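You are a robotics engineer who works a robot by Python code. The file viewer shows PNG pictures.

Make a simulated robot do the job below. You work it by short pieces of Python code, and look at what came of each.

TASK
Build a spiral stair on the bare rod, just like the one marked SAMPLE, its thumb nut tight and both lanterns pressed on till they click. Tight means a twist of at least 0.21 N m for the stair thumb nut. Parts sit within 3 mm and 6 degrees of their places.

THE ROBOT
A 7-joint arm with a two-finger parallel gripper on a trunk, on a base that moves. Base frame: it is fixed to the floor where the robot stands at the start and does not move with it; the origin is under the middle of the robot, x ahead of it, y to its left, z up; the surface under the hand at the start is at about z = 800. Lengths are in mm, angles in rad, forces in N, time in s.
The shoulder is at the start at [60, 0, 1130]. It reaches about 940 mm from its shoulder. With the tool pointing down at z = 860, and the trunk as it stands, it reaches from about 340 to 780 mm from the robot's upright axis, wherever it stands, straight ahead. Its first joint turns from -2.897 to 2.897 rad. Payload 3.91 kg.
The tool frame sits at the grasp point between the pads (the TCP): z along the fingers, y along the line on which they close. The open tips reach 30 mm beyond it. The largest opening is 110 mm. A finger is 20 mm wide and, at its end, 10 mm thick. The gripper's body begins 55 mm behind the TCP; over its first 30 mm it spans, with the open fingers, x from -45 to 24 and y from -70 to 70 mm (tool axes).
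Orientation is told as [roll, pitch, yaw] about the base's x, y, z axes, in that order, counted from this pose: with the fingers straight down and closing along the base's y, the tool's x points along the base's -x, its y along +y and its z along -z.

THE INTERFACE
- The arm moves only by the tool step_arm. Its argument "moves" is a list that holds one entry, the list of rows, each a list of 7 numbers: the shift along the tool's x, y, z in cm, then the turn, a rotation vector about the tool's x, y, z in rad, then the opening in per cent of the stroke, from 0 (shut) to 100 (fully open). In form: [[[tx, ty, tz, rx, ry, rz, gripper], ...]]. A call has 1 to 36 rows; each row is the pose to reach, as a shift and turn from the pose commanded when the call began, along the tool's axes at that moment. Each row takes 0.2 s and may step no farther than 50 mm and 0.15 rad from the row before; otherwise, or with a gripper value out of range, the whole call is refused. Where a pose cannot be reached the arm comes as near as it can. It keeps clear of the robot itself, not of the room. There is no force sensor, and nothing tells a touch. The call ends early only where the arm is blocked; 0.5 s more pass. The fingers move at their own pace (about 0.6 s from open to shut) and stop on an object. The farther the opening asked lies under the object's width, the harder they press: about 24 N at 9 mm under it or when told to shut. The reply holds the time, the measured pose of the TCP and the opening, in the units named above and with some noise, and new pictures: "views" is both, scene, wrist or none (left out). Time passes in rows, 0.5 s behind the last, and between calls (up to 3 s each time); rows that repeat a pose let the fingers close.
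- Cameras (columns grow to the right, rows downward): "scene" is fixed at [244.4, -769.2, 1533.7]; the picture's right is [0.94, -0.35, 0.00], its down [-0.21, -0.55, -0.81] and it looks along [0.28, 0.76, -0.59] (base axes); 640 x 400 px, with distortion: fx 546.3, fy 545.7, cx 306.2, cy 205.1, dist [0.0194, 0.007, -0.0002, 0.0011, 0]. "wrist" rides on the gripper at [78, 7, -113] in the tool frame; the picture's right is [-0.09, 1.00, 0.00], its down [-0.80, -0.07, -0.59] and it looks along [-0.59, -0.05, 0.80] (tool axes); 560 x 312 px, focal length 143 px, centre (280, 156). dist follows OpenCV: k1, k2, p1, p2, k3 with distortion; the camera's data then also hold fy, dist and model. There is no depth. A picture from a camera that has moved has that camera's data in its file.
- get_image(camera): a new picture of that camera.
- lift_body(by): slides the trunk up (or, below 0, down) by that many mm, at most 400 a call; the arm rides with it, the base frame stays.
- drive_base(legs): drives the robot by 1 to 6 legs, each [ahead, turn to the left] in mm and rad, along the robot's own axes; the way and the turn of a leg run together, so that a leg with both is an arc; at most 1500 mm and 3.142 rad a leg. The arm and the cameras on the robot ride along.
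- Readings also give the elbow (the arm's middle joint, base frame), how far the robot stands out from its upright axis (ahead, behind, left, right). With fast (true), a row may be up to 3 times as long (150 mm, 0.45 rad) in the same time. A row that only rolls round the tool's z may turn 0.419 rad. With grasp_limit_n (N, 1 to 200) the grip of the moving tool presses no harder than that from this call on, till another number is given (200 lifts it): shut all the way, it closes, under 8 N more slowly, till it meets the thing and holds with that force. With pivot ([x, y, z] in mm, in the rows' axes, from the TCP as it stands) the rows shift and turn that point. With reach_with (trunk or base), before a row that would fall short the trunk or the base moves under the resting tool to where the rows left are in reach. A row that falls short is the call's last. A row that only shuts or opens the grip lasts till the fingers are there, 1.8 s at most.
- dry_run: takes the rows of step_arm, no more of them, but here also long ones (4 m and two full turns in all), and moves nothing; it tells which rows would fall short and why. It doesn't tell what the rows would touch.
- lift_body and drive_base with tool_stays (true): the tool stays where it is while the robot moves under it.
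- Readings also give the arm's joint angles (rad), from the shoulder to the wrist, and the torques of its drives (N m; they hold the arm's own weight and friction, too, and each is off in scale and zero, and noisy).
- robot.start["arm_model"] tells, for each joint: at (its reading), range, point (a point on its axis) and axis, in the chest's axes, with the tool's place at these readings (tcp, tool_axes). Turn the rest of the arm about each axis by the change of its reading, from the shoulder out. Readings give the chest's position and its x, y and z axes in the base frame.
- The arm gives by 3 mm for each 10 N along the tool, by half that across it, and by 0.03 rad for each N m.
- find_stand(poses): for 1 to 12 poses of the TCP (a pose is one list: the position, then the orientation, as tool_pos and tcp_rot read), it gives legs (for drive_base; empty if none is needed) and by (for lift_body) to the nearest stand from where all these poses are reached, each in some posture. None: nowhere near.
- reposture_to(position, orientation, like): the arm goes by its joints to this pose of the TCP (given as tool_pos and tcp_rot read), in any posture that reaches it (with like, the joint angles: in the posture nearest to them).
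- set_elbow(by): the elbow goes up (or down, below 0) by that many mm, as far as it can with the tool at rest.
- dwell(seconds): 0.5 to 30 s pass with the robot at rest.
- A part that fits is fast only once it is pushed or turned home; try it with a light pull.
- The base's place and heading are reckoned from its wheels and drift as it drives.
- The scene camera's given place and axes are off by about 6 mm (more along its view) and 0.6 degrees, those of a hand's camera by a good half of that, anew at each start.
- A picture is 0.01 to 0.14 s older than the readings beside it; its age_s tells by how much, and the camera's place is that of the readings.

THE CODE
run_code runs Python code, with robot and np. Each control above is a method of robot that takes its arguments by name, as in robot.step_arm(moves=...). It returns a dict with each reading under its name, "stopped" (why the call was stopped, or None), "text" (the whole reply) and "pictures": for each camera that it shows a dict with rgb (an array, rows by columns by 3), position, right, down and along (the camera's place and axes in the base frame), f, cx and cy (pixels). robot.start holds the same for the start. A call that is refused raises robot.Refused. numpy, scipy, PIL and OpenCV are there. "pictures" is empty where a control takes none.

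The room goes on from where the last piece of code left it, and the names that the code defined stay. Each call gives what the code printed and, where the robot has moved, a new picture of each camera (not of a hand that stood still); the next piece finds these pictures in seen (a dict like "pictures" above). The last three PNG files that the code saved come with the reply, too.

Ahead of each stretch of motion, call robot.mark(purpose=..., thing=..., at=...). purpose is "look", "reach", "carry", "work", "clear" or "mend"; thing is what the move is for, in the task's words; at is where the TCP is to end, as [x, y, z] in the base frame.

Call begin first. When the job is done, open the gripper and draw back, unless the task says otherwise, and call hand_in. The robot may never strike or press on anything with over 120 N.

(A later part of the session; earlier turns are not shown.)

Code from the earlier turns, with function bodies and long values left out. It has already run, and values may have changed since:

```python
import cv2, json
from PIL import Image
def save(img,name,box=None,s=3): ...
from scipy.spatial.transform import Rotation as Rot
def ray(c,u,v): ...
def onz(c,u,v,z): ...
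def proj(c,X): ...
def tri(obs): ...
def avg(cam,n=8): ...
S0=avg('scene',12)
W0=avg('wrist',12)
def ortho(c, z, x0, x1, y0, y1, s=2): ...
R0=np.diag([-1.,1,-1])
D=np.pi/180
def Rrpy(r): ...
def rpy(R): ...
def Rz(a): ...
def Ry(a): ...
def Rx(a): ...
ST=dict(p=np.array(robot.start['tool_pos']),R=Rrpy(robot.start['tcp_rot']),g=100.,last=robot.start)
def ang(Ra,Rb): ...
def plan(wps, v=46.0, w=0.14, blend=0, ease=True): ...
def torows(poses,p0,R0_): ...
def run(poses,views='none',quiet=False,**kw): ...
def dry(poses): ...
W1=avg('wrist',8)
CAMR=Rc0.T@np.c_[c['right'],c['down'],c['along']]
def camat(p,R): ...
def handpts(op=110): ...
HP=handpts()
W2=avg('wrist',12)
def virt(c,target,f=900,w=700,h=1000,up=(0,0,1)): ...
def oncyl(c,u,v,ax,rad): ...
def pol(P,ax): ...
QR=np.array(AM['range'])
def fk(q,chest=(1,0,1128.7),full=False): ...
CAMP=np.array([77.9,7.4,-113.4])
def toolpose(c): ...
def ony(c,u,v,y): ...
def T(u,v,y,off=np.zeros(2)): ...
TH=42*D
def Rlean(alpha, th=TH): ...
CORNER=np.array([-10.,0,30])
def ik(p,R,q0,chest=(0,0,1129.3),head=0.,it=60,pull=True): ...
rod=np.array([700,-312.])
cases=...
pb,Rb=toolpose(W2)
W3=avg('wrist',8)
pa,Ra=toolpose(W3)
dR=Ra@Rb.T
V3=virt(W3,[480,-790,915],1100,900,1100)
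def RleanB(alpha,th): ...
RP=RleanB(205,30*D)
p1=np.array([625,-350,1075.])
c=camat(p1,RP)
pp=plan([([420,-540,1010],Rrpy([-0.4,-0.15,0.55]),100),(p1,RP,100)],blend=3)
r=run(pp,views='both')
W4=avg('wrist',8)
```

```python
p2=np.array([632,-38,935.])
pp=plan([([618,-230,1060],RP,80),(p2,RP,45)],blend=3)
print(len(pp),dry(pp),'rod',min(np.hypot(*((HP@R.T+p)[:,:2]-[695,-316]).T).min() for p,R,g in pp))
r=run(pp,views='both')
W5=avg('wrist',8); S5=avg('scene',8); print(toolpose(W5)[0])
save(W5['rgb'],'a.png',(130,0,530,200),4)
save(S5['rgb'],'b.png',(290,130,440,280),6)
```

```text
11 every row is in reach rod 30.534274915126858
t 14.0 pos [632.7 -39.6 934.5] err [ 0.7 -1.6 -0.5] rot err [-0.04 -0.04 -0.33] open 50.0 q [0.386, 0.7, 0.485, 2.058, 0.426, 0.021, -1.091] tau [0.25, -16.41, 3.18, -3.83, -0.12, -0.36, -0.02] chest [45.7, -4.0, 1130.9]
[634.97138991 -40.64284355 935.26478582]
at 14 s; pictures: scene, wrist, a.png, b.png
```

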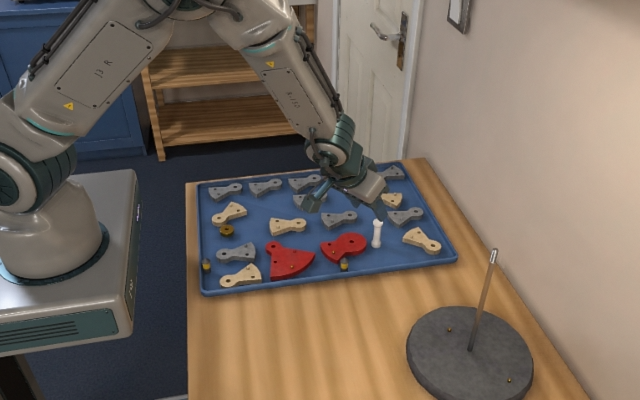

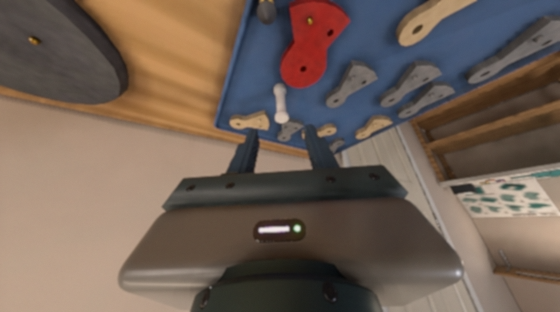

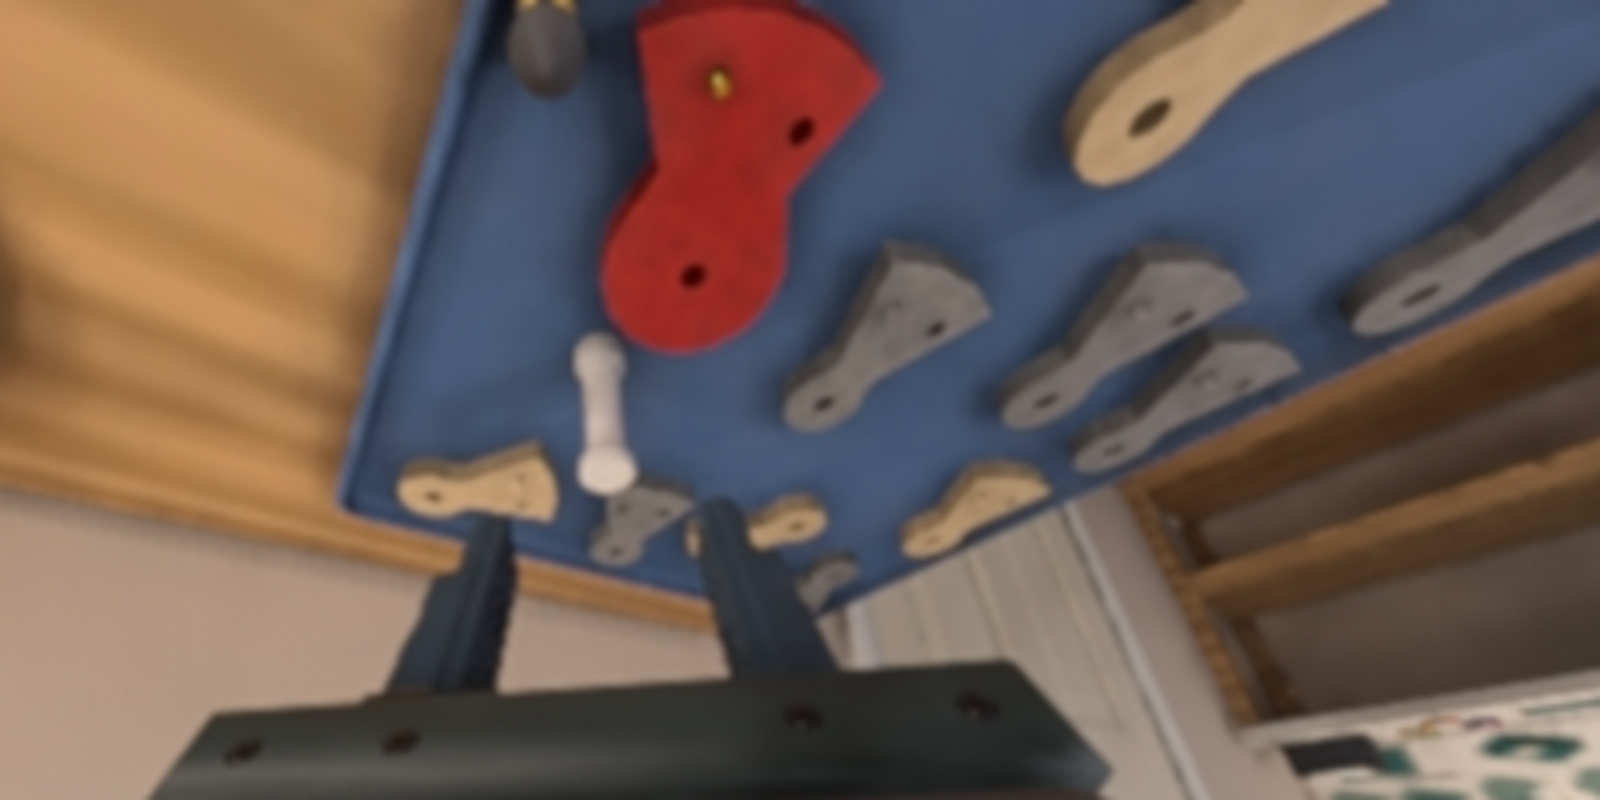

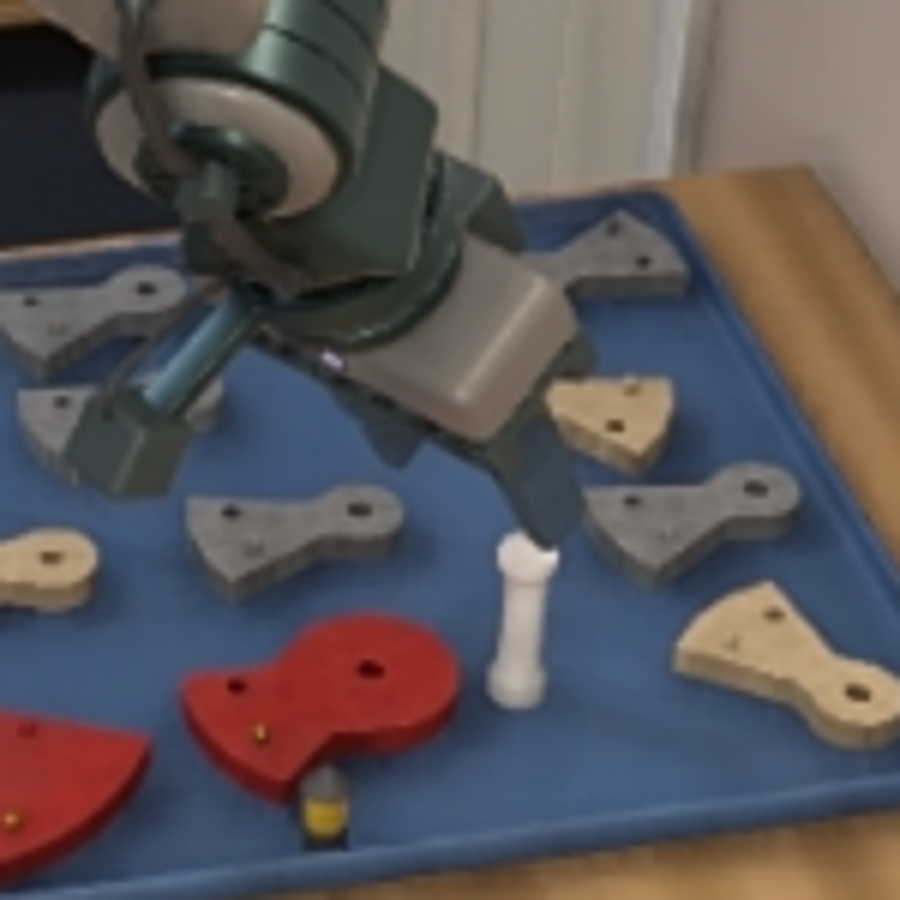

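```python
def ortho(c,z,x0,x1,y0,y1,s=2):
    xs=x1-(np.arange(int((x1-x0)*s))+.5)/s; ys=y1-(np.arange(int((y1-y0)*s))+.5)/s
    X,Y=np.meshgrid(xs,ys,indexing='ij')
    uv=(proj(c,np.c_[X.ravel(),Y.ravel(),np.full(X.size,z)])-.5).reshape(*X.shape,2).astype(np.float32)
    return np.clip(cv2.remap(c['rgb'].astype(np.float32),uv[...,0],uv[...,1],cv2.INTER_CUBIC),0,255).astype(np.uint8)
Image.fromarray(ortho(W5,815,500,700,-80,200,5)).save('a.png')
Image.fromarray(ortho(S0,818,430,680,-70,140,5)).save('b.png')
Image.fromarray(ortho(W0,815,330,680,-70,300,3)).save('c.png')
```

```text
at 14 s; pictures: a.png, b.png, c.png
```

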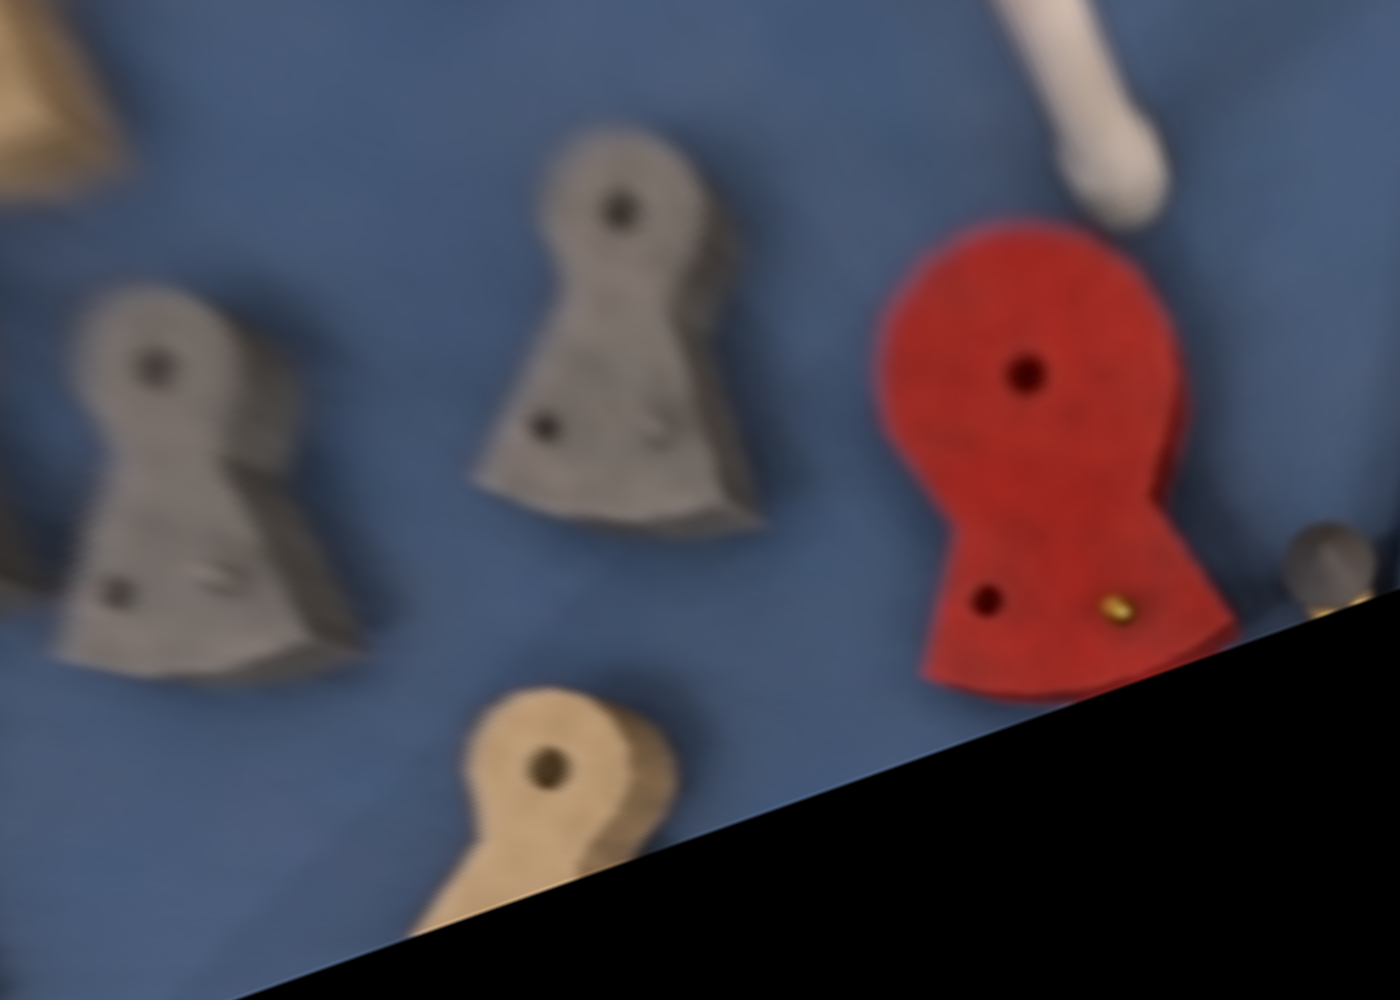

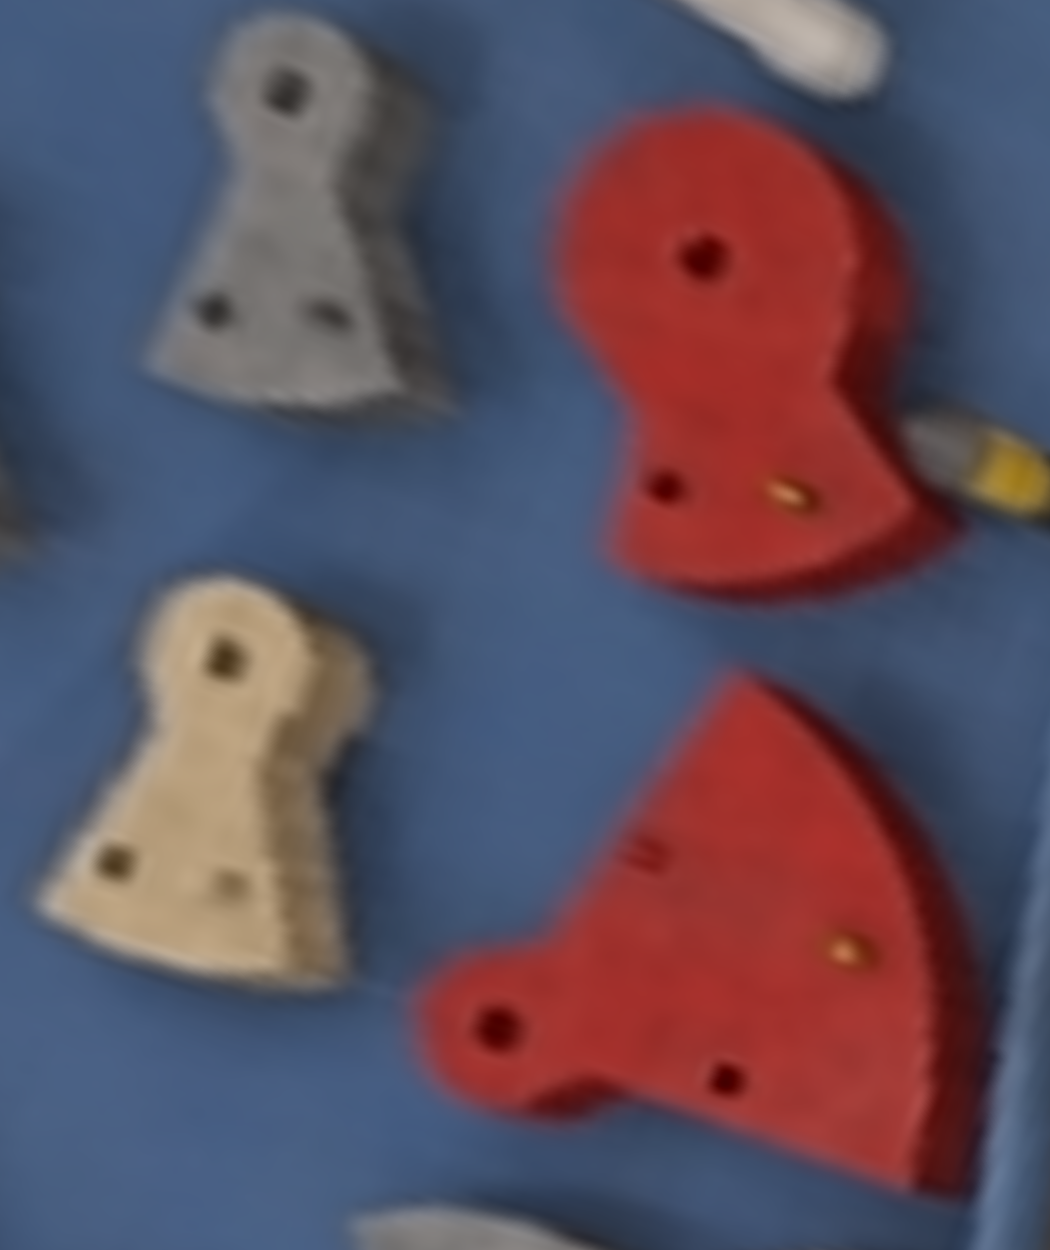

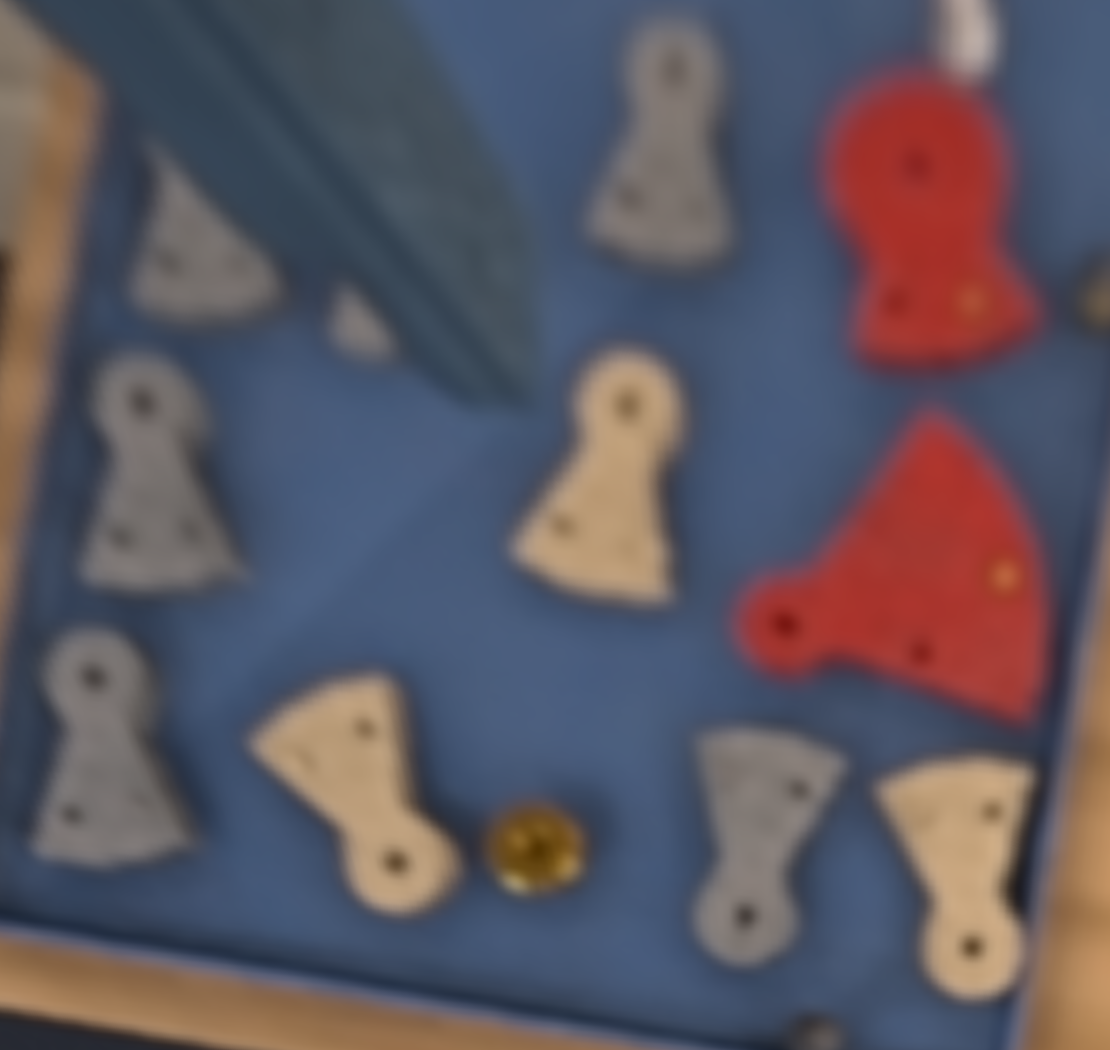

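```python
from scipy.optimize import least_squares
from scipy.ndimage import map_coordinates, gaussian_filter1d
from matplotlib.path import Path as MPath
```

```text
Traceback (most recent call last):
  File "code18", line 4, in <module>
    from matplotlib.path import Path as MPath
ModuleNotFoundError: No module named 'matplotlib'
at 14 s; pictures: none, as the robot has not moved
```

```python
from scipy.optimize import least_squares
from scipy.ndimage import map_coordinates, gaussian_filter1d
SH=dict(t=np.array([16,17,11.5,62,24.]),L=np.array([16,17,15,87,40.]),T=np.array([30,27,20.5,64,30.]))
HOLES=dict(t=[(0,0,4.3),(46,-15,3.2)],L=[(0,0,4.3),(46,-30,3.2)],T=[(0,0,4.3),(46,-20,3.2)])
NS=dict(t=(20,3,12,14),L=(18,2,18,26),T=(34,2,10,16))
def outline(kind,sh=None,closed=False):
    Rh,xn,yn,Ro,ao=SH[kind] if sh is None else sh; ao=ao*D
    dn=np.hypot(xn,yn); a0=np.arctan2(yn,xn)+np.arccos(min(Rh/dn,1))
    n1,n2,n3,n4=NS[kind]; P=[];N=[]
    def seg(A,B,n,m0,m1):
        A=np.array(A);B=np.array(B);d=(B-A)/np.linalg.norm(B-A)
        for t in (np.linspace(0,1,n) if closed else np.linspace(m0,1-m1,n)): P.append(A+t*(B-A));N.append([d[1],-d[0]])
    for a in np.linspace(a0,2*np.pi-a0,n1): P.append([Rh*np.cos(a),Rh*np.sin(a)]);N.append([np.cos(a),np.sin(a)])
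    seg([Rh*np.cos(a0),-Rh*np.sin(a0)],[xn,-yn],n2,.25,.3); seg([xn,-yn],[Ro*np.cos(ao),-Ro*np.sin(ao)],n3,.1,.1)
    for a in np.linspace(-ao,ao,n4)*(1 if closed else .85): P.append([Ro*np.cos(a),Ro*np.sin(a)]);N.append([np.cos(a),np.sin(a)])
    seg([Ro*np.cos(ao),Ro*np.sin(ao)],[xn,yn],n3,.1,.1); seg([xn,yn],[Rh*np.cos(a0),Rh*np.sin(a0)],n2,.3,.25)
    return np.array(P),np.array(N)
def place(P2,pose,dz=0.):  # pose: x,y,ztop,yaw(rad)[,rx,ry in own axes]
    P=np.c_[P2[:,:2],np.zeros(len(P2))+dz]
    R=Rz(pose[3]) if len(pose)==4 else Rz(pose[3])@Rot.from_rotvec([pose[4],pose[5],0]).as_matrix()
    return P@R.T+np.array(pose[:3])
def mkcam(c,dp,dr,world=None):  # dp,dr in the camera's own axes
    M=np.c_[c['right'],c['down'],c['along']]; U,_,Vt=np.linalg.svd(M); M=U@Vt
    p=np.array(c['position'])+M@dp; M=M@Rot.from_rotvec(dr).as_matrix()
    if world is not None: W=Rz(world[2]); p=W@p+[world[0],world[1],0]; M=W@M
    o=dict(c); o.update(position=p,right=M[:,0],down=M[:,1],along=M[:,2]); return o
def sample(img,uv):
    return np.stack([map_coordinates(img[...,k],[uv[...,1]-.5,uv[...,0]-.5],order=3,mode='nearest',prefilter=False) for k in range(img.shape[2])],-1)
def findedges(c,uv,n,rg,thr=4.,feat=None):
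    ts=np.arange(-rg-1.5,rg+1.51,0.25)
    img=c['rgb'].astype(float) if feat is None else feat
    pr=sample(img,uv[:,None]+ts[None,:,None]*n[:,None])
    g=np.linalg.norm(np.gradient(pr,0.25,axis=1),axis=2)
    w=np.exp(-0.5*(ts/(rg*0.9))**2)*(abs(ts)<=rg)
    pk=np.zeros_like(g,bool); pk[:,1:-1]=(g[:,1:-1]>g[:,:-2])&(g[:,1:-1]>=g[:,2:])
    sc=g*w*pk; i=np.clip(sc.argmax(1),2,len(ts)-3); k=np.arange(len(i))
    a,b,cc=g[k,i-2],g[k,i],g[k,i+2]; den=a-2*b+cc
    off=ts[i]+np.clip(0.5*(a-cc)/np.where(den<-1e-6,den,-1e9),-1,1)*0.5
    return off,(b>thr)&(sc.max(1)>0),b
def hull_mask(shape,polys,grow=2):
    m=np.zeros(shape[:2],np.uint8)
    for p in polys: cv2.fillConvexPoly(m,cv2.convexHull(np.round(np.clip(p,-2000,2000)-.5).astype(np.int32)),1)
    return cv2.dilate(m,np.ones((2*grow+1,2*grow+1),np.uint8))>0
def fingerboxes(op):
    B=[]
    for s in(-1,1):
        B.append(np.array([[x,s*(op/2+y),z] for x in(-10,10) for y in(0,10) for z in(0,30)],float))
        B.append(np.array([[x,s*(op/2+y),z] for x in(-11,11) for y in(0,17) for z in(-55,0)],float))
    return B
WC=dict(dp=np.zeros(3),dr=np.zeros(3)); SC=dict(dp=np.zeros(3),dr=np.zeros(3))
def toolcam():
    return mkcam(dict(position=CAMP,right=CAMR[:,0],down=CAMR[:,1],along=CAMR[:,2],f=143.4,cx=280.,cy=156.),WC['dp'],WC['dr'])
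def wmask(op,grow=2):
    tc=toolcam(); m=hull_mask((312,560),[proj(tc,b) for b in fingerboxes(op)]+[np.array([[178,177],[392,163],[470,270],[400,312],[180,312],[112,280]])],grow)
    m[:2]=m[-2:]=True; m[:,:2]=m[:,-2:]=True
    return m
def inmask(m,uv):
    u=np.clip(uv[:,0],0,m.shape[1]-1).astype(int);v=np.clip(uv[:,1],0,m.shape[0]-1).astype(int); return m[v,u]
def edgeobs(c,kind,pose,rg,mask=None,thr=4.,bottom=True):
    P,N=outline(kind); out=[]
    for dz in((0,-12.) if bottom else (0,)):
        X=place(P,pose,dz); X2=place(P+0.1*N,pose,dz); Xt=place(P+0.1*np.c_[-N[:,1],N[:,0]],pose,dz)
        if ((X-c['position'])@c['along']).min()<20: return []
        uv=proj(c,X); tt=proj(c,Xt)-uv; n=np.c_[tt[:,1],-tt[:,0]]; n/=np.linalg.norm(n,axis=1)[:,None]
        n*=np.sign(((proj(c,X2)-uv)*n).sum(1))[:,None]
        side=((proj(c,place(P,pose,-12.))-proj(c,place(P,pose,0)))*n).sum(1)  # px of side wall visible
        ok=((side<0.3)|(side>3.0)) if dz==0 else (side>3.0)
        if mask is not None: ok&=~inmask(mask,uv)
        off,good,st=findedges(c,uv,n,rg,thr); ok&=good
        for i in np.where(ok)[0]: out.append((i,dz,*(uv[i]+off[i]*n[i]),*n[i],(1. if side[i]<0.3 else 0.6) if dz==0 else 0.35))
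    return np.array(out)
def edgeres(c,kind,pose,ob,sh=None):
    P,_=outline(kind,sh); X=place(P[ob[:,0].astype(int)],pose,ob[:,1])
    return ((proj(c,X)-ob[:,2:4])*ob[:,4:6]).sum(1)*ob[:,6]
def draw(c,items,name,box=None,s=4,pts=None):
    box=box or (0,0,c['rgb'].shape[1],c['rgb'].shape[0])
    im=np.array(Image.fromarray(c['rgb'].astype(np.uint8)).crop(box).resize(((box[2]-box[0])*s,(box[3]-box[1])*s),Image.BICUBIC))
    def poly(X,col):
        if ((X-c['position'])@c['along']).min()<10: return
        cv2.polylines(im,[np.round(((proj(c,X)-box[:2])*s-.5)*16).astype(np.int32)],True,col,1,cv2.LINE_AA,4)
    for it in items:
        if isinstance(it,np.ndarray): poly(it,(255,0,255)); continue
        kind,pose=it; poly(place(outline(kind,closed=True)[0],pose),(0,255,0)); a=np.linspace(0,6.28,20)
        for r_,an,rad in HOLES[kind]: poly(place(np.c_[r_*np.cos(an*D)+rad*np.cos(a),r_*np.sin(an*D)+rad*np.sin(a)],pose),(255,255,0))
    if pts is not None:
        for u in pts: cv2.circle(im,tuple(np.round((np.array(u)-box[:2])*s-.5).astype(int)),2,(255,0,0),-1)
    Image.fromarray(im).save(name)
init=dict(G1=((388,230),(343,108),1),B2=((557,335),(655,270),0),G3=((785,195),(763,310),0),B4=((1068,258),(952,272),0),B5=((316,363),(300,477),0),G6=((281,596),(263,711),0),G7=((453,626),(436,740),0),G8=((688,546),(652,656),0),G9=((245,829),(227,945),0),B10=((657,831),(603,932),0),G11=((208,1061),(190,1177),0),B12=((468,1218),(440,1104),0),G13=((763,1261),(808,1155),0),B14=((957,1287),(974,1172),0),L=((795,1015),(908,1042),0),T=((898,629),(879,745),0))
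KIND={n:(n if n in'LT' else 't') for n in init}
PS={}
for n,(h,o,isp) in init.items():
    H=np.array([880-h[1]/2.5,360-h[0]/2.5]);O=np.array([880-o[1]/2.5,360-o[0]/2.5])
    yaw=np.arctan2(*(O-H)[::-1])-(15 if isp else HOLES[KIND[n]][1][1])*D
    PS[n]=np.array([*H,818,yaw])
def fitpose(cams,kind,pose,free=(0,1,3),rgs=(3,2,1.5),prior=None,**kw):
    pose=np.array(pose,float); free=list(free)
    for rg in rgs:
        obs=[(c,edgeobs(c,kind,pose,rg,m,**kw)) for c,m in cams]; obs=[(c,o) for c,o in obs if len(o)]
        def f(x):
            q=pose.copy(); q[free]=x; return np.concatenate([edgeres(c,kind,q,o) for c,o in obs])
        s=least_squares(f,pose[free],loss='soft_l1',f_scale=0.25); pose[free]=s.x
    return pose,np.sqrt(np.mean(s.fun**2)),len(s.fun)
for n in PS:
    PS[n],e,k=fitpose([(S0,None)],KIND[n],PS[n]); print(n,PS[n][:2].round(1),round(PS[n][3]/D%360,1),round(e,2),k)
draw(S0,[(KIND[n],PS[n]) for n in PS],'a.png',(190,155,460,300),6)
draw(W5,[(KIND[n],PS[n]) for n in PS],'b.png',(200,0,560,170),4)
```

```text
G1 [790.3 201.3] 5.0 0.18 86
B2 [746.1 134.4] 320.3 0.21 73
G3 [801.3  43.8] 182.8 0.19 85
B4 [776.9 -68.2] 112.1 0.16 87
B5 [735.  230.5] 185.5 0.17 82
G6 [641.4 245. ] 185.8 0.18 78
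G7 [629.3 176.6] 185.5 0.16 77
G8 [661.   81.8] 175.7 0.27 75
G9 [548.4 259.7] 186.2 0.2 77
B10 [548.1  95. ] 166.6 0.14 77
G11 [455.7 273.9] 185.6 0.18 76
B12 [394.3 171. ] 28.2 0.2 88
G13 [376.2  52.6] 351.7 0.27 78
B14 [365.8 -24.6] 7.4 0.22 86
L [474.1  40.2] 287.7 0.23 100
T [627.8  -1.4] 190.7 0.2 87
at 14 s; pictures: a.png, b.png
```

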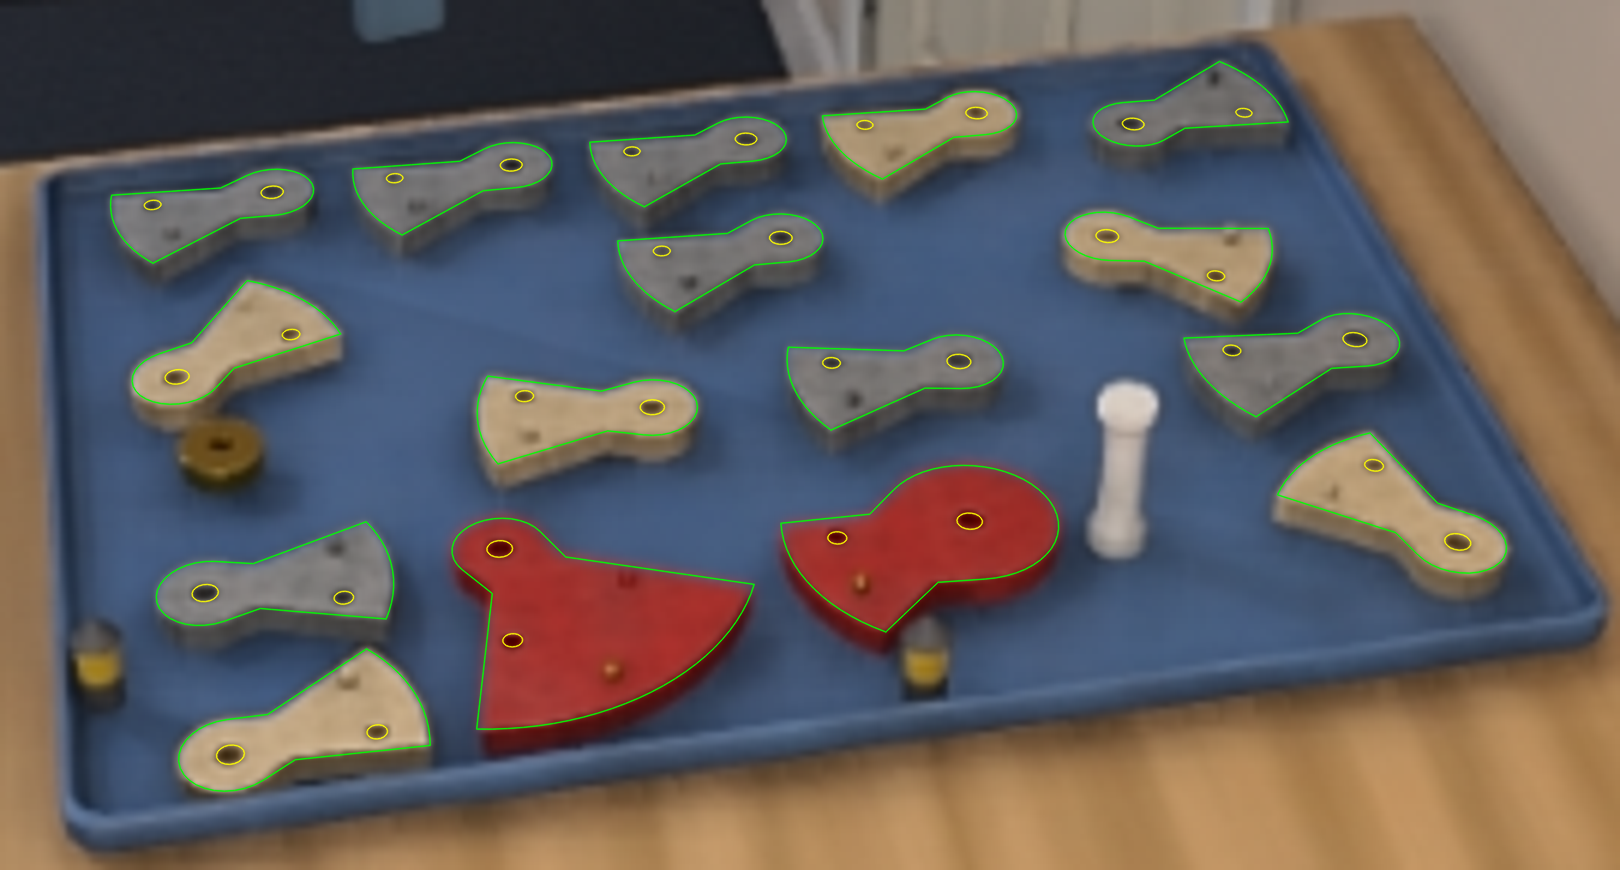

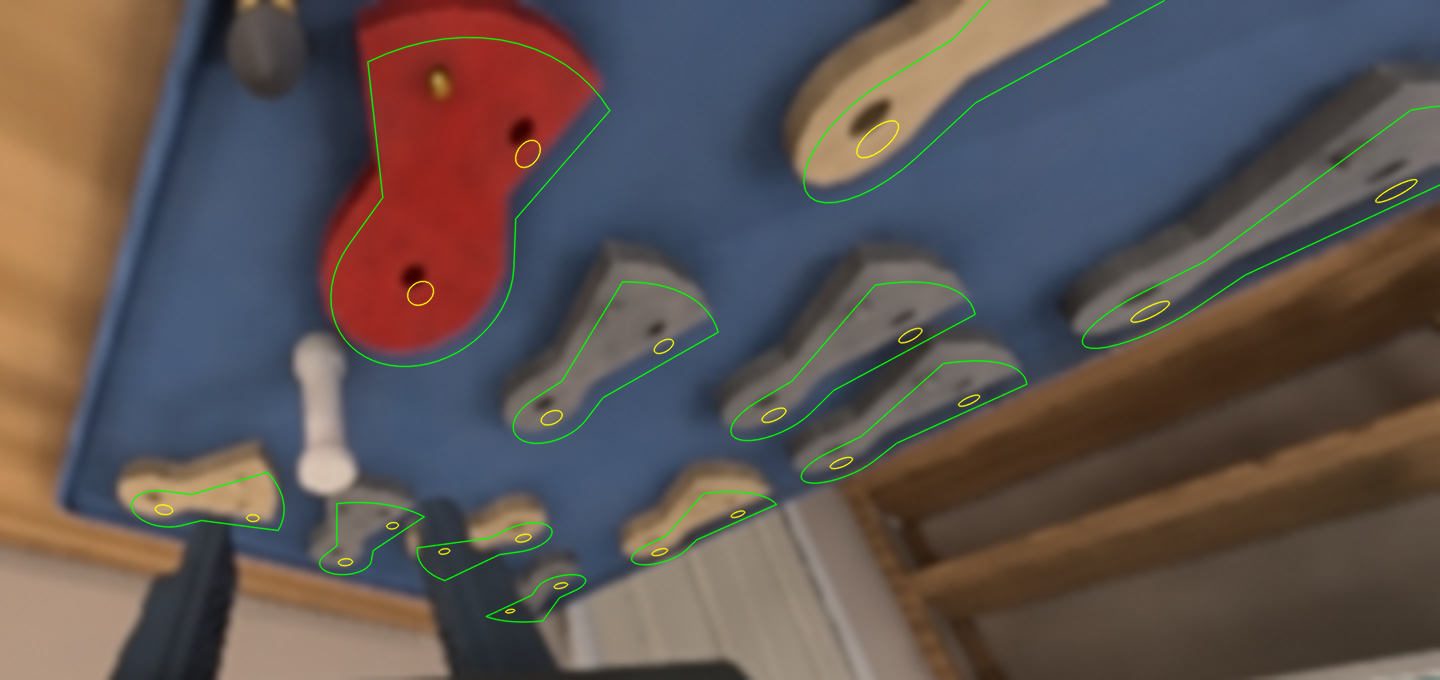

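```python
def boxedges(B):
    return [np.array([B[i],B[j]]) for i in range(8) for j in range(i+1,8) if (abs(B[i]-B[j])>1e-6).sum()==1]
def drawfing(c,op,name,box,s):
    tc=toolcam(); tc['rgb']=c['rgb']; fb=fingerboxes(op)
    draw(tc,boxedges(fb[0])+boxedges(fb[2]),name,box,s)
drawfing(W4,109.7,'a.png',(190,110,390,185),8)
drawfing(W5,50,'b.png',(210,110,360,185),10)
p0,Rr=toolpose(W0); fb=fingerboxes(109.7)
draw(S0,[e@Rr.T+p0 for e in boxedges(fb[0])+boxedges(fb[2])],'c.png',(215,90,280,170),12)
```

```text
at 14 s; pictures: a.png, b.png, c.png
```

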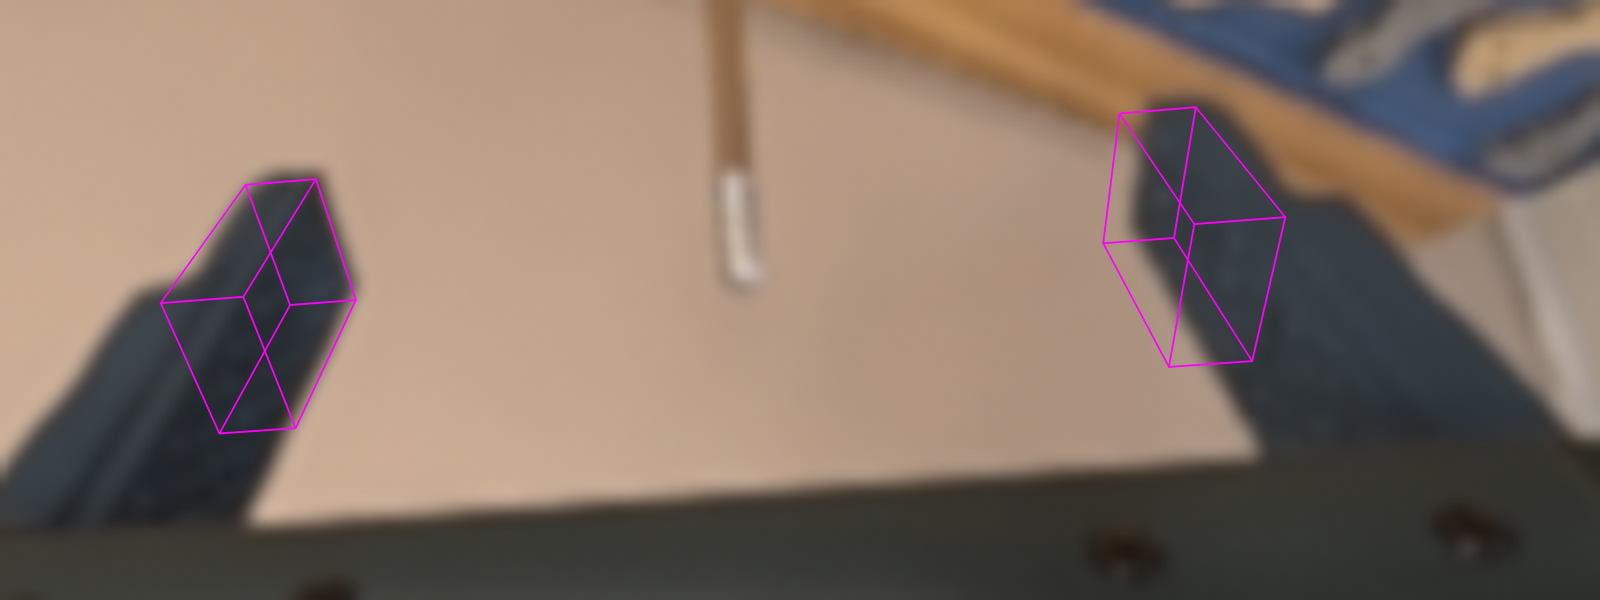

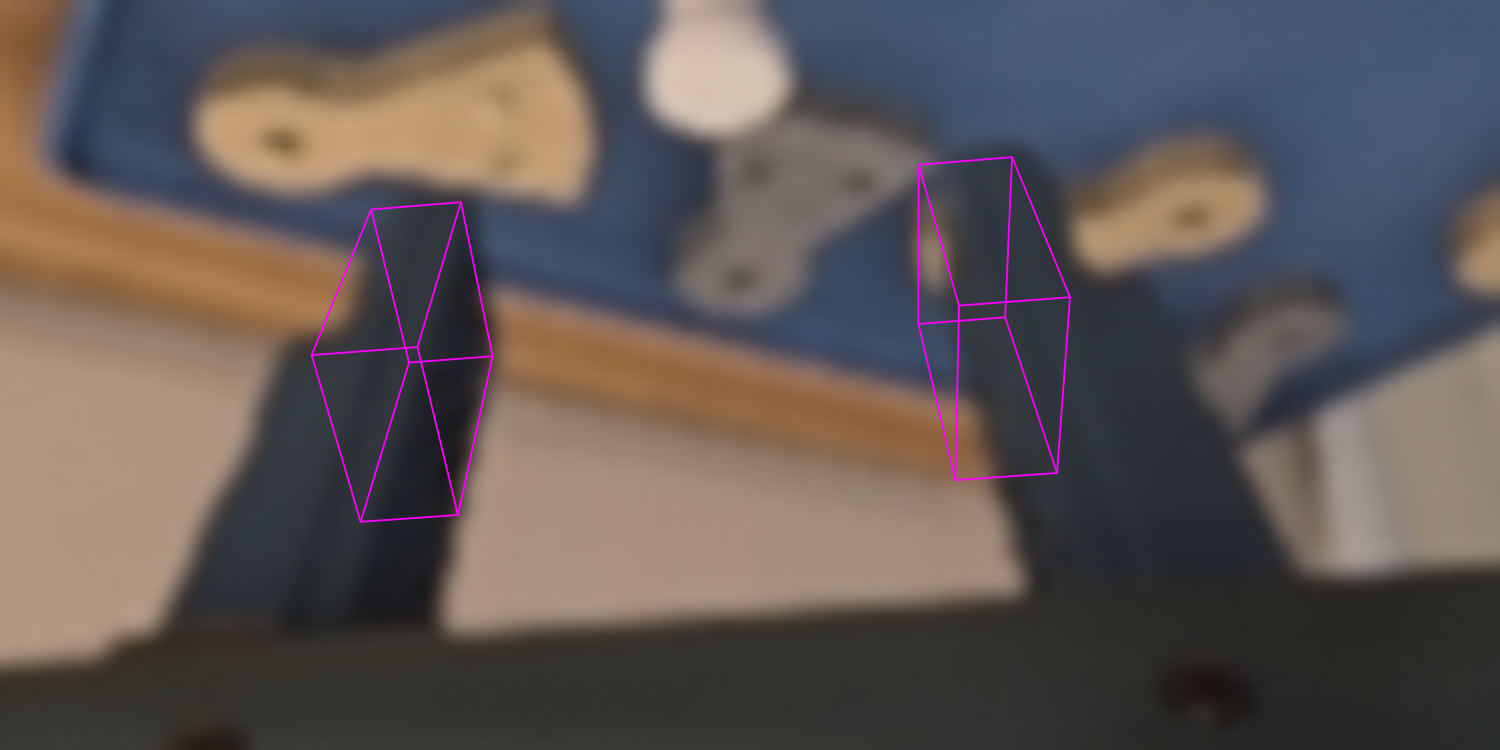

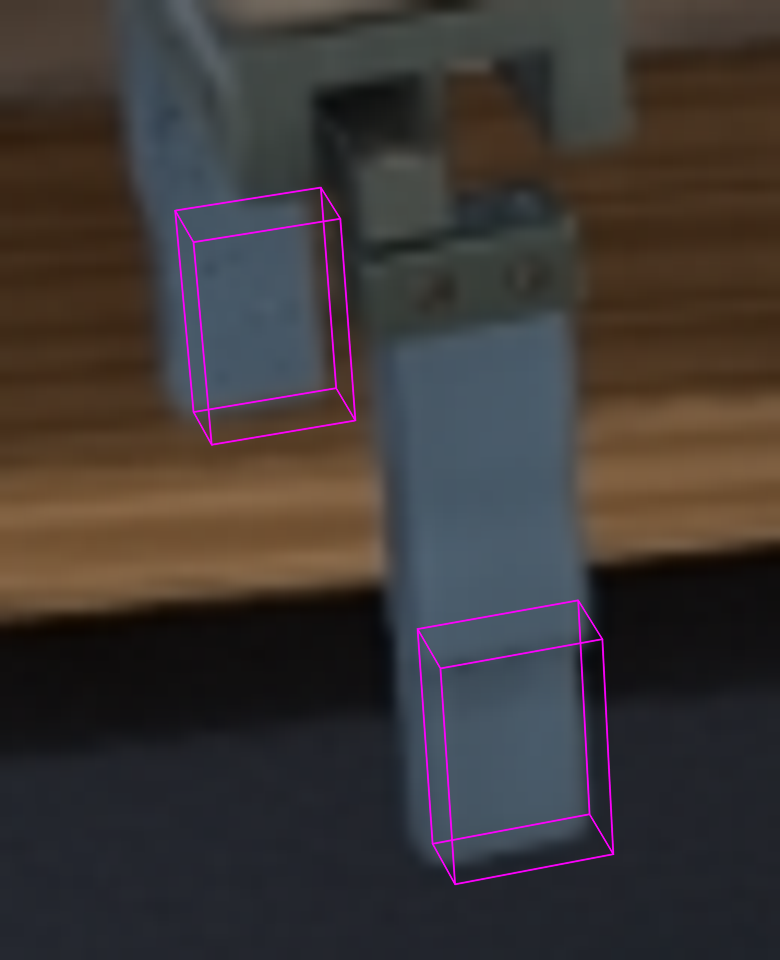

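```python
FP=np.array([1.,0,0,0])  # visual offsets: inner, outer, tip, width
def fingerpts(op,fp):
    gi,go,gt,gx=fp; P=[];Tn=[]
    for s in(-1,1):
        yi=s*(op/2+gi); yo=s*(op/2+10+go)
        for z in np.linspace(-12,25,8): P.append([-10-gx,yi,z]);Tn.append([0,0,1])
        for x in np.linspace(-6,6,4): P.append([x,yi,30+gt]);Tn.append([1,0,0])
        for y in (3.5,5.5): P.append([10+gx,s*(op/2+y),30+gt]);Tn.append([0,1,0])
        for z in np.linspace(8,22,4): P.append([10+gx,yo,z]);Tn.append([0,0,1])
    return np.array(P),np.array(Tn,float)
def lineobs(c,X,Tn,rg,thr=6):
    uv=proj(c,X);tt=proj(c,X+0.1*Tn)-uv;n=np.c_[tt[:,1],-tt[:,0]];n/=np.linalg.norm(n,axis=1)[:,None]
    off,ok,_=findedges(c,uv,n,rg,thr); return np.c_[np.arange(len(X)),uv+off[:,None]*n,n][ok]
def lineres(c,X,ob): return ((proj(c,X[ob[:,0].astype(int)])-ob[:,1:3])*ob[:,3:5]).sum(1)
def scenefing(fp):
    gi,go,gt,gx=fp; P=[];Tn=[]; h=55
    for z in np.linspace(6,26,5): P+=[[10+gx,-h-gi,z],[-10-gx,-h-10-go,z],[10+gx,h+10+go,z],[-10-gx,h+gi,z]];Tn+=[[0,0,1]]*4
    for x in(-5,0,5): P+=[[x,-h-10-go,30+gt],[x,h+gi,30+gt]];Tn+=[[1,0,0]]*2
    return np.array(P),np.array(Tn,float)
W0['op']=W1['op']=W2['op']=W3['op']=W4['op']=110.; W5['op']=49.7
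for c in(W0,W1,W2): c['pre']=True
TRAY0=list(PS)
VIEWS=[(W0,['G9','G11','B12','G13','B14','B10','L','T','G8']),(W1,['L','T','G8']),(W4,['L','T','B10','G8','G7','G6','G9','B5','B4','G3','B2']),(W5,['T','B10','G8','G7','G6','G9','B5','B4','G3'])]
FVIEWS=[W1,W2,W3,W4,W5]
# named points: name -> list of (view,u,v)
PTS=dict(pin1=[(S0,380+346/5,230+497/5),(W4,130+839/5,298/5),(W5,34.0,41.0)],pin2=[(S0,380+646/5,230+751/5),(W4,130+556/5,275/5)],
 Tpin=[(S0,333.6,252),(W4,130+1468/5,256/5),(W5,130+720/4,82/4)],Thub=[(S0,180+858/5,140+508/5),(W4,130+1372/5,360/5),(W5,130+693/4,276/4)],
 G8hub=[(S0,180+849/5,140+375/5),(W5,130+824/4,404/4)],B10hub=[(S0,180+593/5,140+414/5),(W5,130+1150/4,117/4),(W0,971/3,371/3)],G9hub=[(S0,180+477/5,140+213/5),(W5,130+1421/4,295/4),(W0,1123/3,358/3)],
 B4hub=[(S0,180+1265/5,140+527/5),(W5,130+433/4,496/4),(W4,130+1053/5,533/5)],B14hub=[(S0,180+240/5,140+704/5),(W0,856/3,185/3)],G11hub=[(S0,180+276/5,140+235/5),(W0,1170/3,265/3)],
 posttop=[(S0,180+990/5,140+410/5),(W4,130+1290/5,494/5),(W5,130+607/4,470/4)],rodtop=[(S0,380+576/5,230+98/5),(W4,130+765/5,724/5)])
PX={n:tri(o)[0] for n,o in PTS.items()}
WORLD=np.zeros(3); VN={}
def wc(c,noise=True):
    if 'dist' in c: return mkcam(c,SC['dp'],SC['dr'])
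    v=VN.get(id(c),np.zeros(6)) if noise else np.zeros(6)
    return mkcam(c,WC['dp']+v[:3],WC['dr']+v[3:],WORLD if c.get('pre') else None)
def ba(rg,edges=True,wpt=1.,sp=0.4,sr=0.001):
    global FP,WORLD
    views=[v for v,_ in VIEWS]
    for o in PTS.values():
        for c,_,_ in o:
            if 'dist' not in c and not any(c is v for v in views): views.append(c)
    obs=[]
    if edges:
        for c,names in [(S0,TRAY0)]+VIEWS:
            m=None if 'dist' in c else wmask(c['op']); cc=wc(c)
            for n in names:
                o=edgeobs(cc,KIND[n],PS[n],rg,m)
                if len(o)>8: obs.append((c,n,o))
    fo=[]
    for c in FVIEWS:
        tc=toolcam();tc['rgb']=c['rgb']; fo.append((c,lineobs(tc,*fingerpts(c['op'],FP),max(rg,2.))))
    def sf(fp):
        X,Tn=scenefing(fp); W=Rz(WORLD[2]); return (X@R0.T+[417.2,-43.1,1144.2])@W.T+[WORLD[0],WORLD[1],0],Tn@R0.T
    so=lineobs(wc(S0),*sf(FP),max(rg,2.),3)
    pn=list(PTS); names=TRAY0
    x0=np.r_[WC['dp'],WC['dr']*300,SC['dp'],SC['dr']*1000,WORLD*[1,1,500],FP,PS['L'][2],SH['t'],SH['L'],SH['T'],np.concatenate([VN.get(id(c),np.zeros(6))*[1,1,1,300,300,300] for c in views]),np.concatenate([PX[n] for n in pn]),np.concatenate([PS[n][[0,1,3]]*[1,1,50] for n in names])]
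    def unpack(x):
        global FP,WORLD
        WC['dp'],WC['dr'],SC['dp'],SC['dr']=x[:3],x[3:6]/300,x[6:9],x[9:12]/1000; WORLD=x[12:15]/[1,1,500]; FP=x[15:19]; SH['t'],SH['L'],SH['T']=x[20:25],x[25:30],x[30:35]; k=35
        for c in views: VN[id(c)]=x[k:k+6]/[1,1,1,300,300,300]; k+=6
        for n in pn: PX[n]=x[k:k+3];k+=3
        for n in names: PS[n]=np.array([x[k],x[k+1],x[19],x[k+2]/50]);k+=3
    def f(x,parts=False):
        unpack(x); cam={id(c):wc(c) for c in views+[S0]}; tc=toolcam()
        R=dict(pts=np.concatenate([(proj(cam[id(c)],PX[n])[0]-[u,v])*wpt/0.3 for n in pn for c,u,v in PTS[n]]),
           fing=np.concatenate([lineres(tc,fingerpts(c['op'],FP)[0],o) for c,o in fo])/0.6, sfing=lineres(cam[id(S0)],sf(FP)[0],so)/0.5,
           edges=np.concatenate([edgeres(cam[id(c)],KIND[n],PS[n],o) for c,n,o in obs])/0.4 if obs else (x-x0)[np.r_[19:35,len(x)-3*len(names):len(x)]])
        pri=np.r_[WC['dp']/3,WC['dr']/0.005,SC['dp']/7,SC['dr']/0.01,WORLD/[1.5,1.5,0.003],(FP-[0.5,0,0,0])/[1,1,0.3,0.3],np.concatenate([VN[id(c)]/np.r_[[sp]*3,[sr]*3] for c in views])]
        if parts: return R
        r=np.concatenate(list(R.values())); r=np.sign(r)*np.sqrt(2*(np.sqrt(1+r*r)-1))
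        return np.r_[r,pri]
    s=least_squares(f,x0,max_nfev=7); R=f(s.x,True)
    print({k:(len(v),round(float(np.sqrt(np.mean(v**2))),2)) for k,v in R.items()})
    return s
def report():
    print('WC',WC['dp'].round(2),(WC['dr']/D).round(2),'SC',SC['dp'].round(1),(SC['dr']/D).round(2),'world',WORLD.round(4),'FP',FP.round(2),'z',PS['L'][2].round(2))
    print({k:v.round(2) for k,v in SH.items()}); print([np.r_[v[:3],v[3:]/D].round(2).tolist() for v in VN.values()]); print({k:v.round(1) for k,v in PX.items()})
import time; t0=time.time()
old={n:proj(wc(S0),PS[n][:3])[0] for n in PS}
ba(4,edges=False); report()
z=np.mean([PX[n][2] for n in PX if n.endswith('hub')])
for n in PS: PS[n]=np.r_[onz(wc(S0),*old[n],z),PS[n][3]]
print(time.time()-t0)
```

```text
{'pts': (62, 0.4), 'fing': (179, 1.18), 'sfing': (26, 0.45), 'edges': (64, 0.0)}
WC [-2.33  1.24  0.64] [-0.18  0.11  0.09] SC [ 1.8 -4.1  4.1] [-0.47  0.02  0.35] world [-0.0749  0.3    -0.0012] FP [ 1.34 -0.13  0.01 -0.37] z 818.0
{'t': array([16. , 17. , 11.5, 62. , 24. ]), 'L': array([16., 17., 15., 87., 40.]), 'T': array([30. , 27. , 20.5, 64. , 30. ])}
[[0.05, 0.02, -0.04, -0.0, 0.01, 0.01], [0.0, 0.0, 0.0, 0.0, -0.0, 0.0], [-0.04, -0.01, 0.06, -0.0, 0.0, -0.0], [0.01, -0.0, -0.08, -0.0, 0.0, -0.0]]
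{'pin1': array([ 681.3, -277.8,  824.2]), 'pin2': array([ 712.5, -393.5,  822.2]), 'Tpin': array([578.8, -26.2, 819.6]), 'Thub': array([627. ,  -6.6, 816.1]), 'G8hub': array([659.5,  74.4, 816.8]), 'B10hub': array([547.9,  88.5, 816.5]), 'G9hub': array([548.5, 250.3, 816.3]), 'B4hub': array([774.1, -75.3, 816. ]), 'B14hub': array([366.3, -25.5, 814.6]), 'G11hub': array([456.5, 267. , 815.8]), 'posttop': array([674.6, -21.2, 862.7]), 'rodtop': array([ 690.3, -321.3, 1033.2])}
3.6856234073638916
at 14 s; pictures: none, as the robot has not moved
```

```python
t0=time.time()
ba(2,wpt=0.6); print(time.time()-t0)
sol=ba(1.2,wpt=0.6); report(); print(time.time()-t0)
cov=np.linalg.inv(sol.jac.T@sol.jac); print(np.sqrt(np.diag(cov))[:20].round(2))
draw(wc(W5),[(KIND[n],PS[n]) for n in PS],'b.png',(200,0,560,170),4)
draw(wc(W4),[(KIND[n],PS[n]) for n in PS],'a.png',(320,0,560,150),6)
```

```text
{'pts': (62, 0.34), 'fing': (178, 0.47), 'sfing': (26, 0.47), 'edges': (3281, 0.6)}
40.97512769699097
{'pts': (62, 0.34), 'fing': (179, 0.49), 'sfing': (26, 0.5), 'edges': (3199, 0.44)}
WC [-2.13  2.36  1.11] [0.26 0.04 0.15] SC [ 4.3 -6.   3.9] [-0.56 -0.13  0.61] world [1.0221e+00 4.7660e-01 1.0000e-03] FP [ 1.23 -0.33 -0.02 -0.3 ] z 815.3
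{'t': array([15.94, 16.72, 10.07, 61.87, 24.68]), 'L': array([15.75, 14.26, 14.21, 86.47, 39.04]), 'T': array([29.76, 27.54, 19.69, 63.82, 30.01])}
[[-0.1, 0.01, 0.29, -0.04, -0.0, 0.03], [-0.01, -0.1, 0.05, -0.02, -0.0, -0.05], [-0.34, 0.3, -0.09, 0.04, 0.0, 0.06], [0.32, -0.32, -0.02, 0.05, 0.0, 0.0]]
{'pin1': array([ 680.4, -277.9,  823.6]), 'pin2': array([ 710.4, -394.2,  822.8]), 'Tpin': array([578. , -26. , 819.6]), 'Thub': array([626.1,  -6.5, 815.7]), 'G8hub': array([658.7,  74.4, 816.2]), 'B10hub': array([547.3,  89.2, 816. ]), 'G9hub': array([548. , 251.2, 815.6]), 'B4hub': array([773.4, -75.3, 814.4]), 'B14hub': array([365.7, -24.6, 815.1]), 'G11hub': array([455.7, 266.8, 816.9]), 'posttop': array([674.2, -21. , 861.8]), 'rodtop': array([ 690.4, -321.5, 1032.7])}
92.38718390464783
[0.21 0.28 0.52 0.32 0.35 0.24 1.55 1.06 1.21 0.98 1.47 1.   0.58 0.9
 0.63 0.16 0.23 0.3  0.11 0.64]
at 14 s; pictures: b.png, a.png
```

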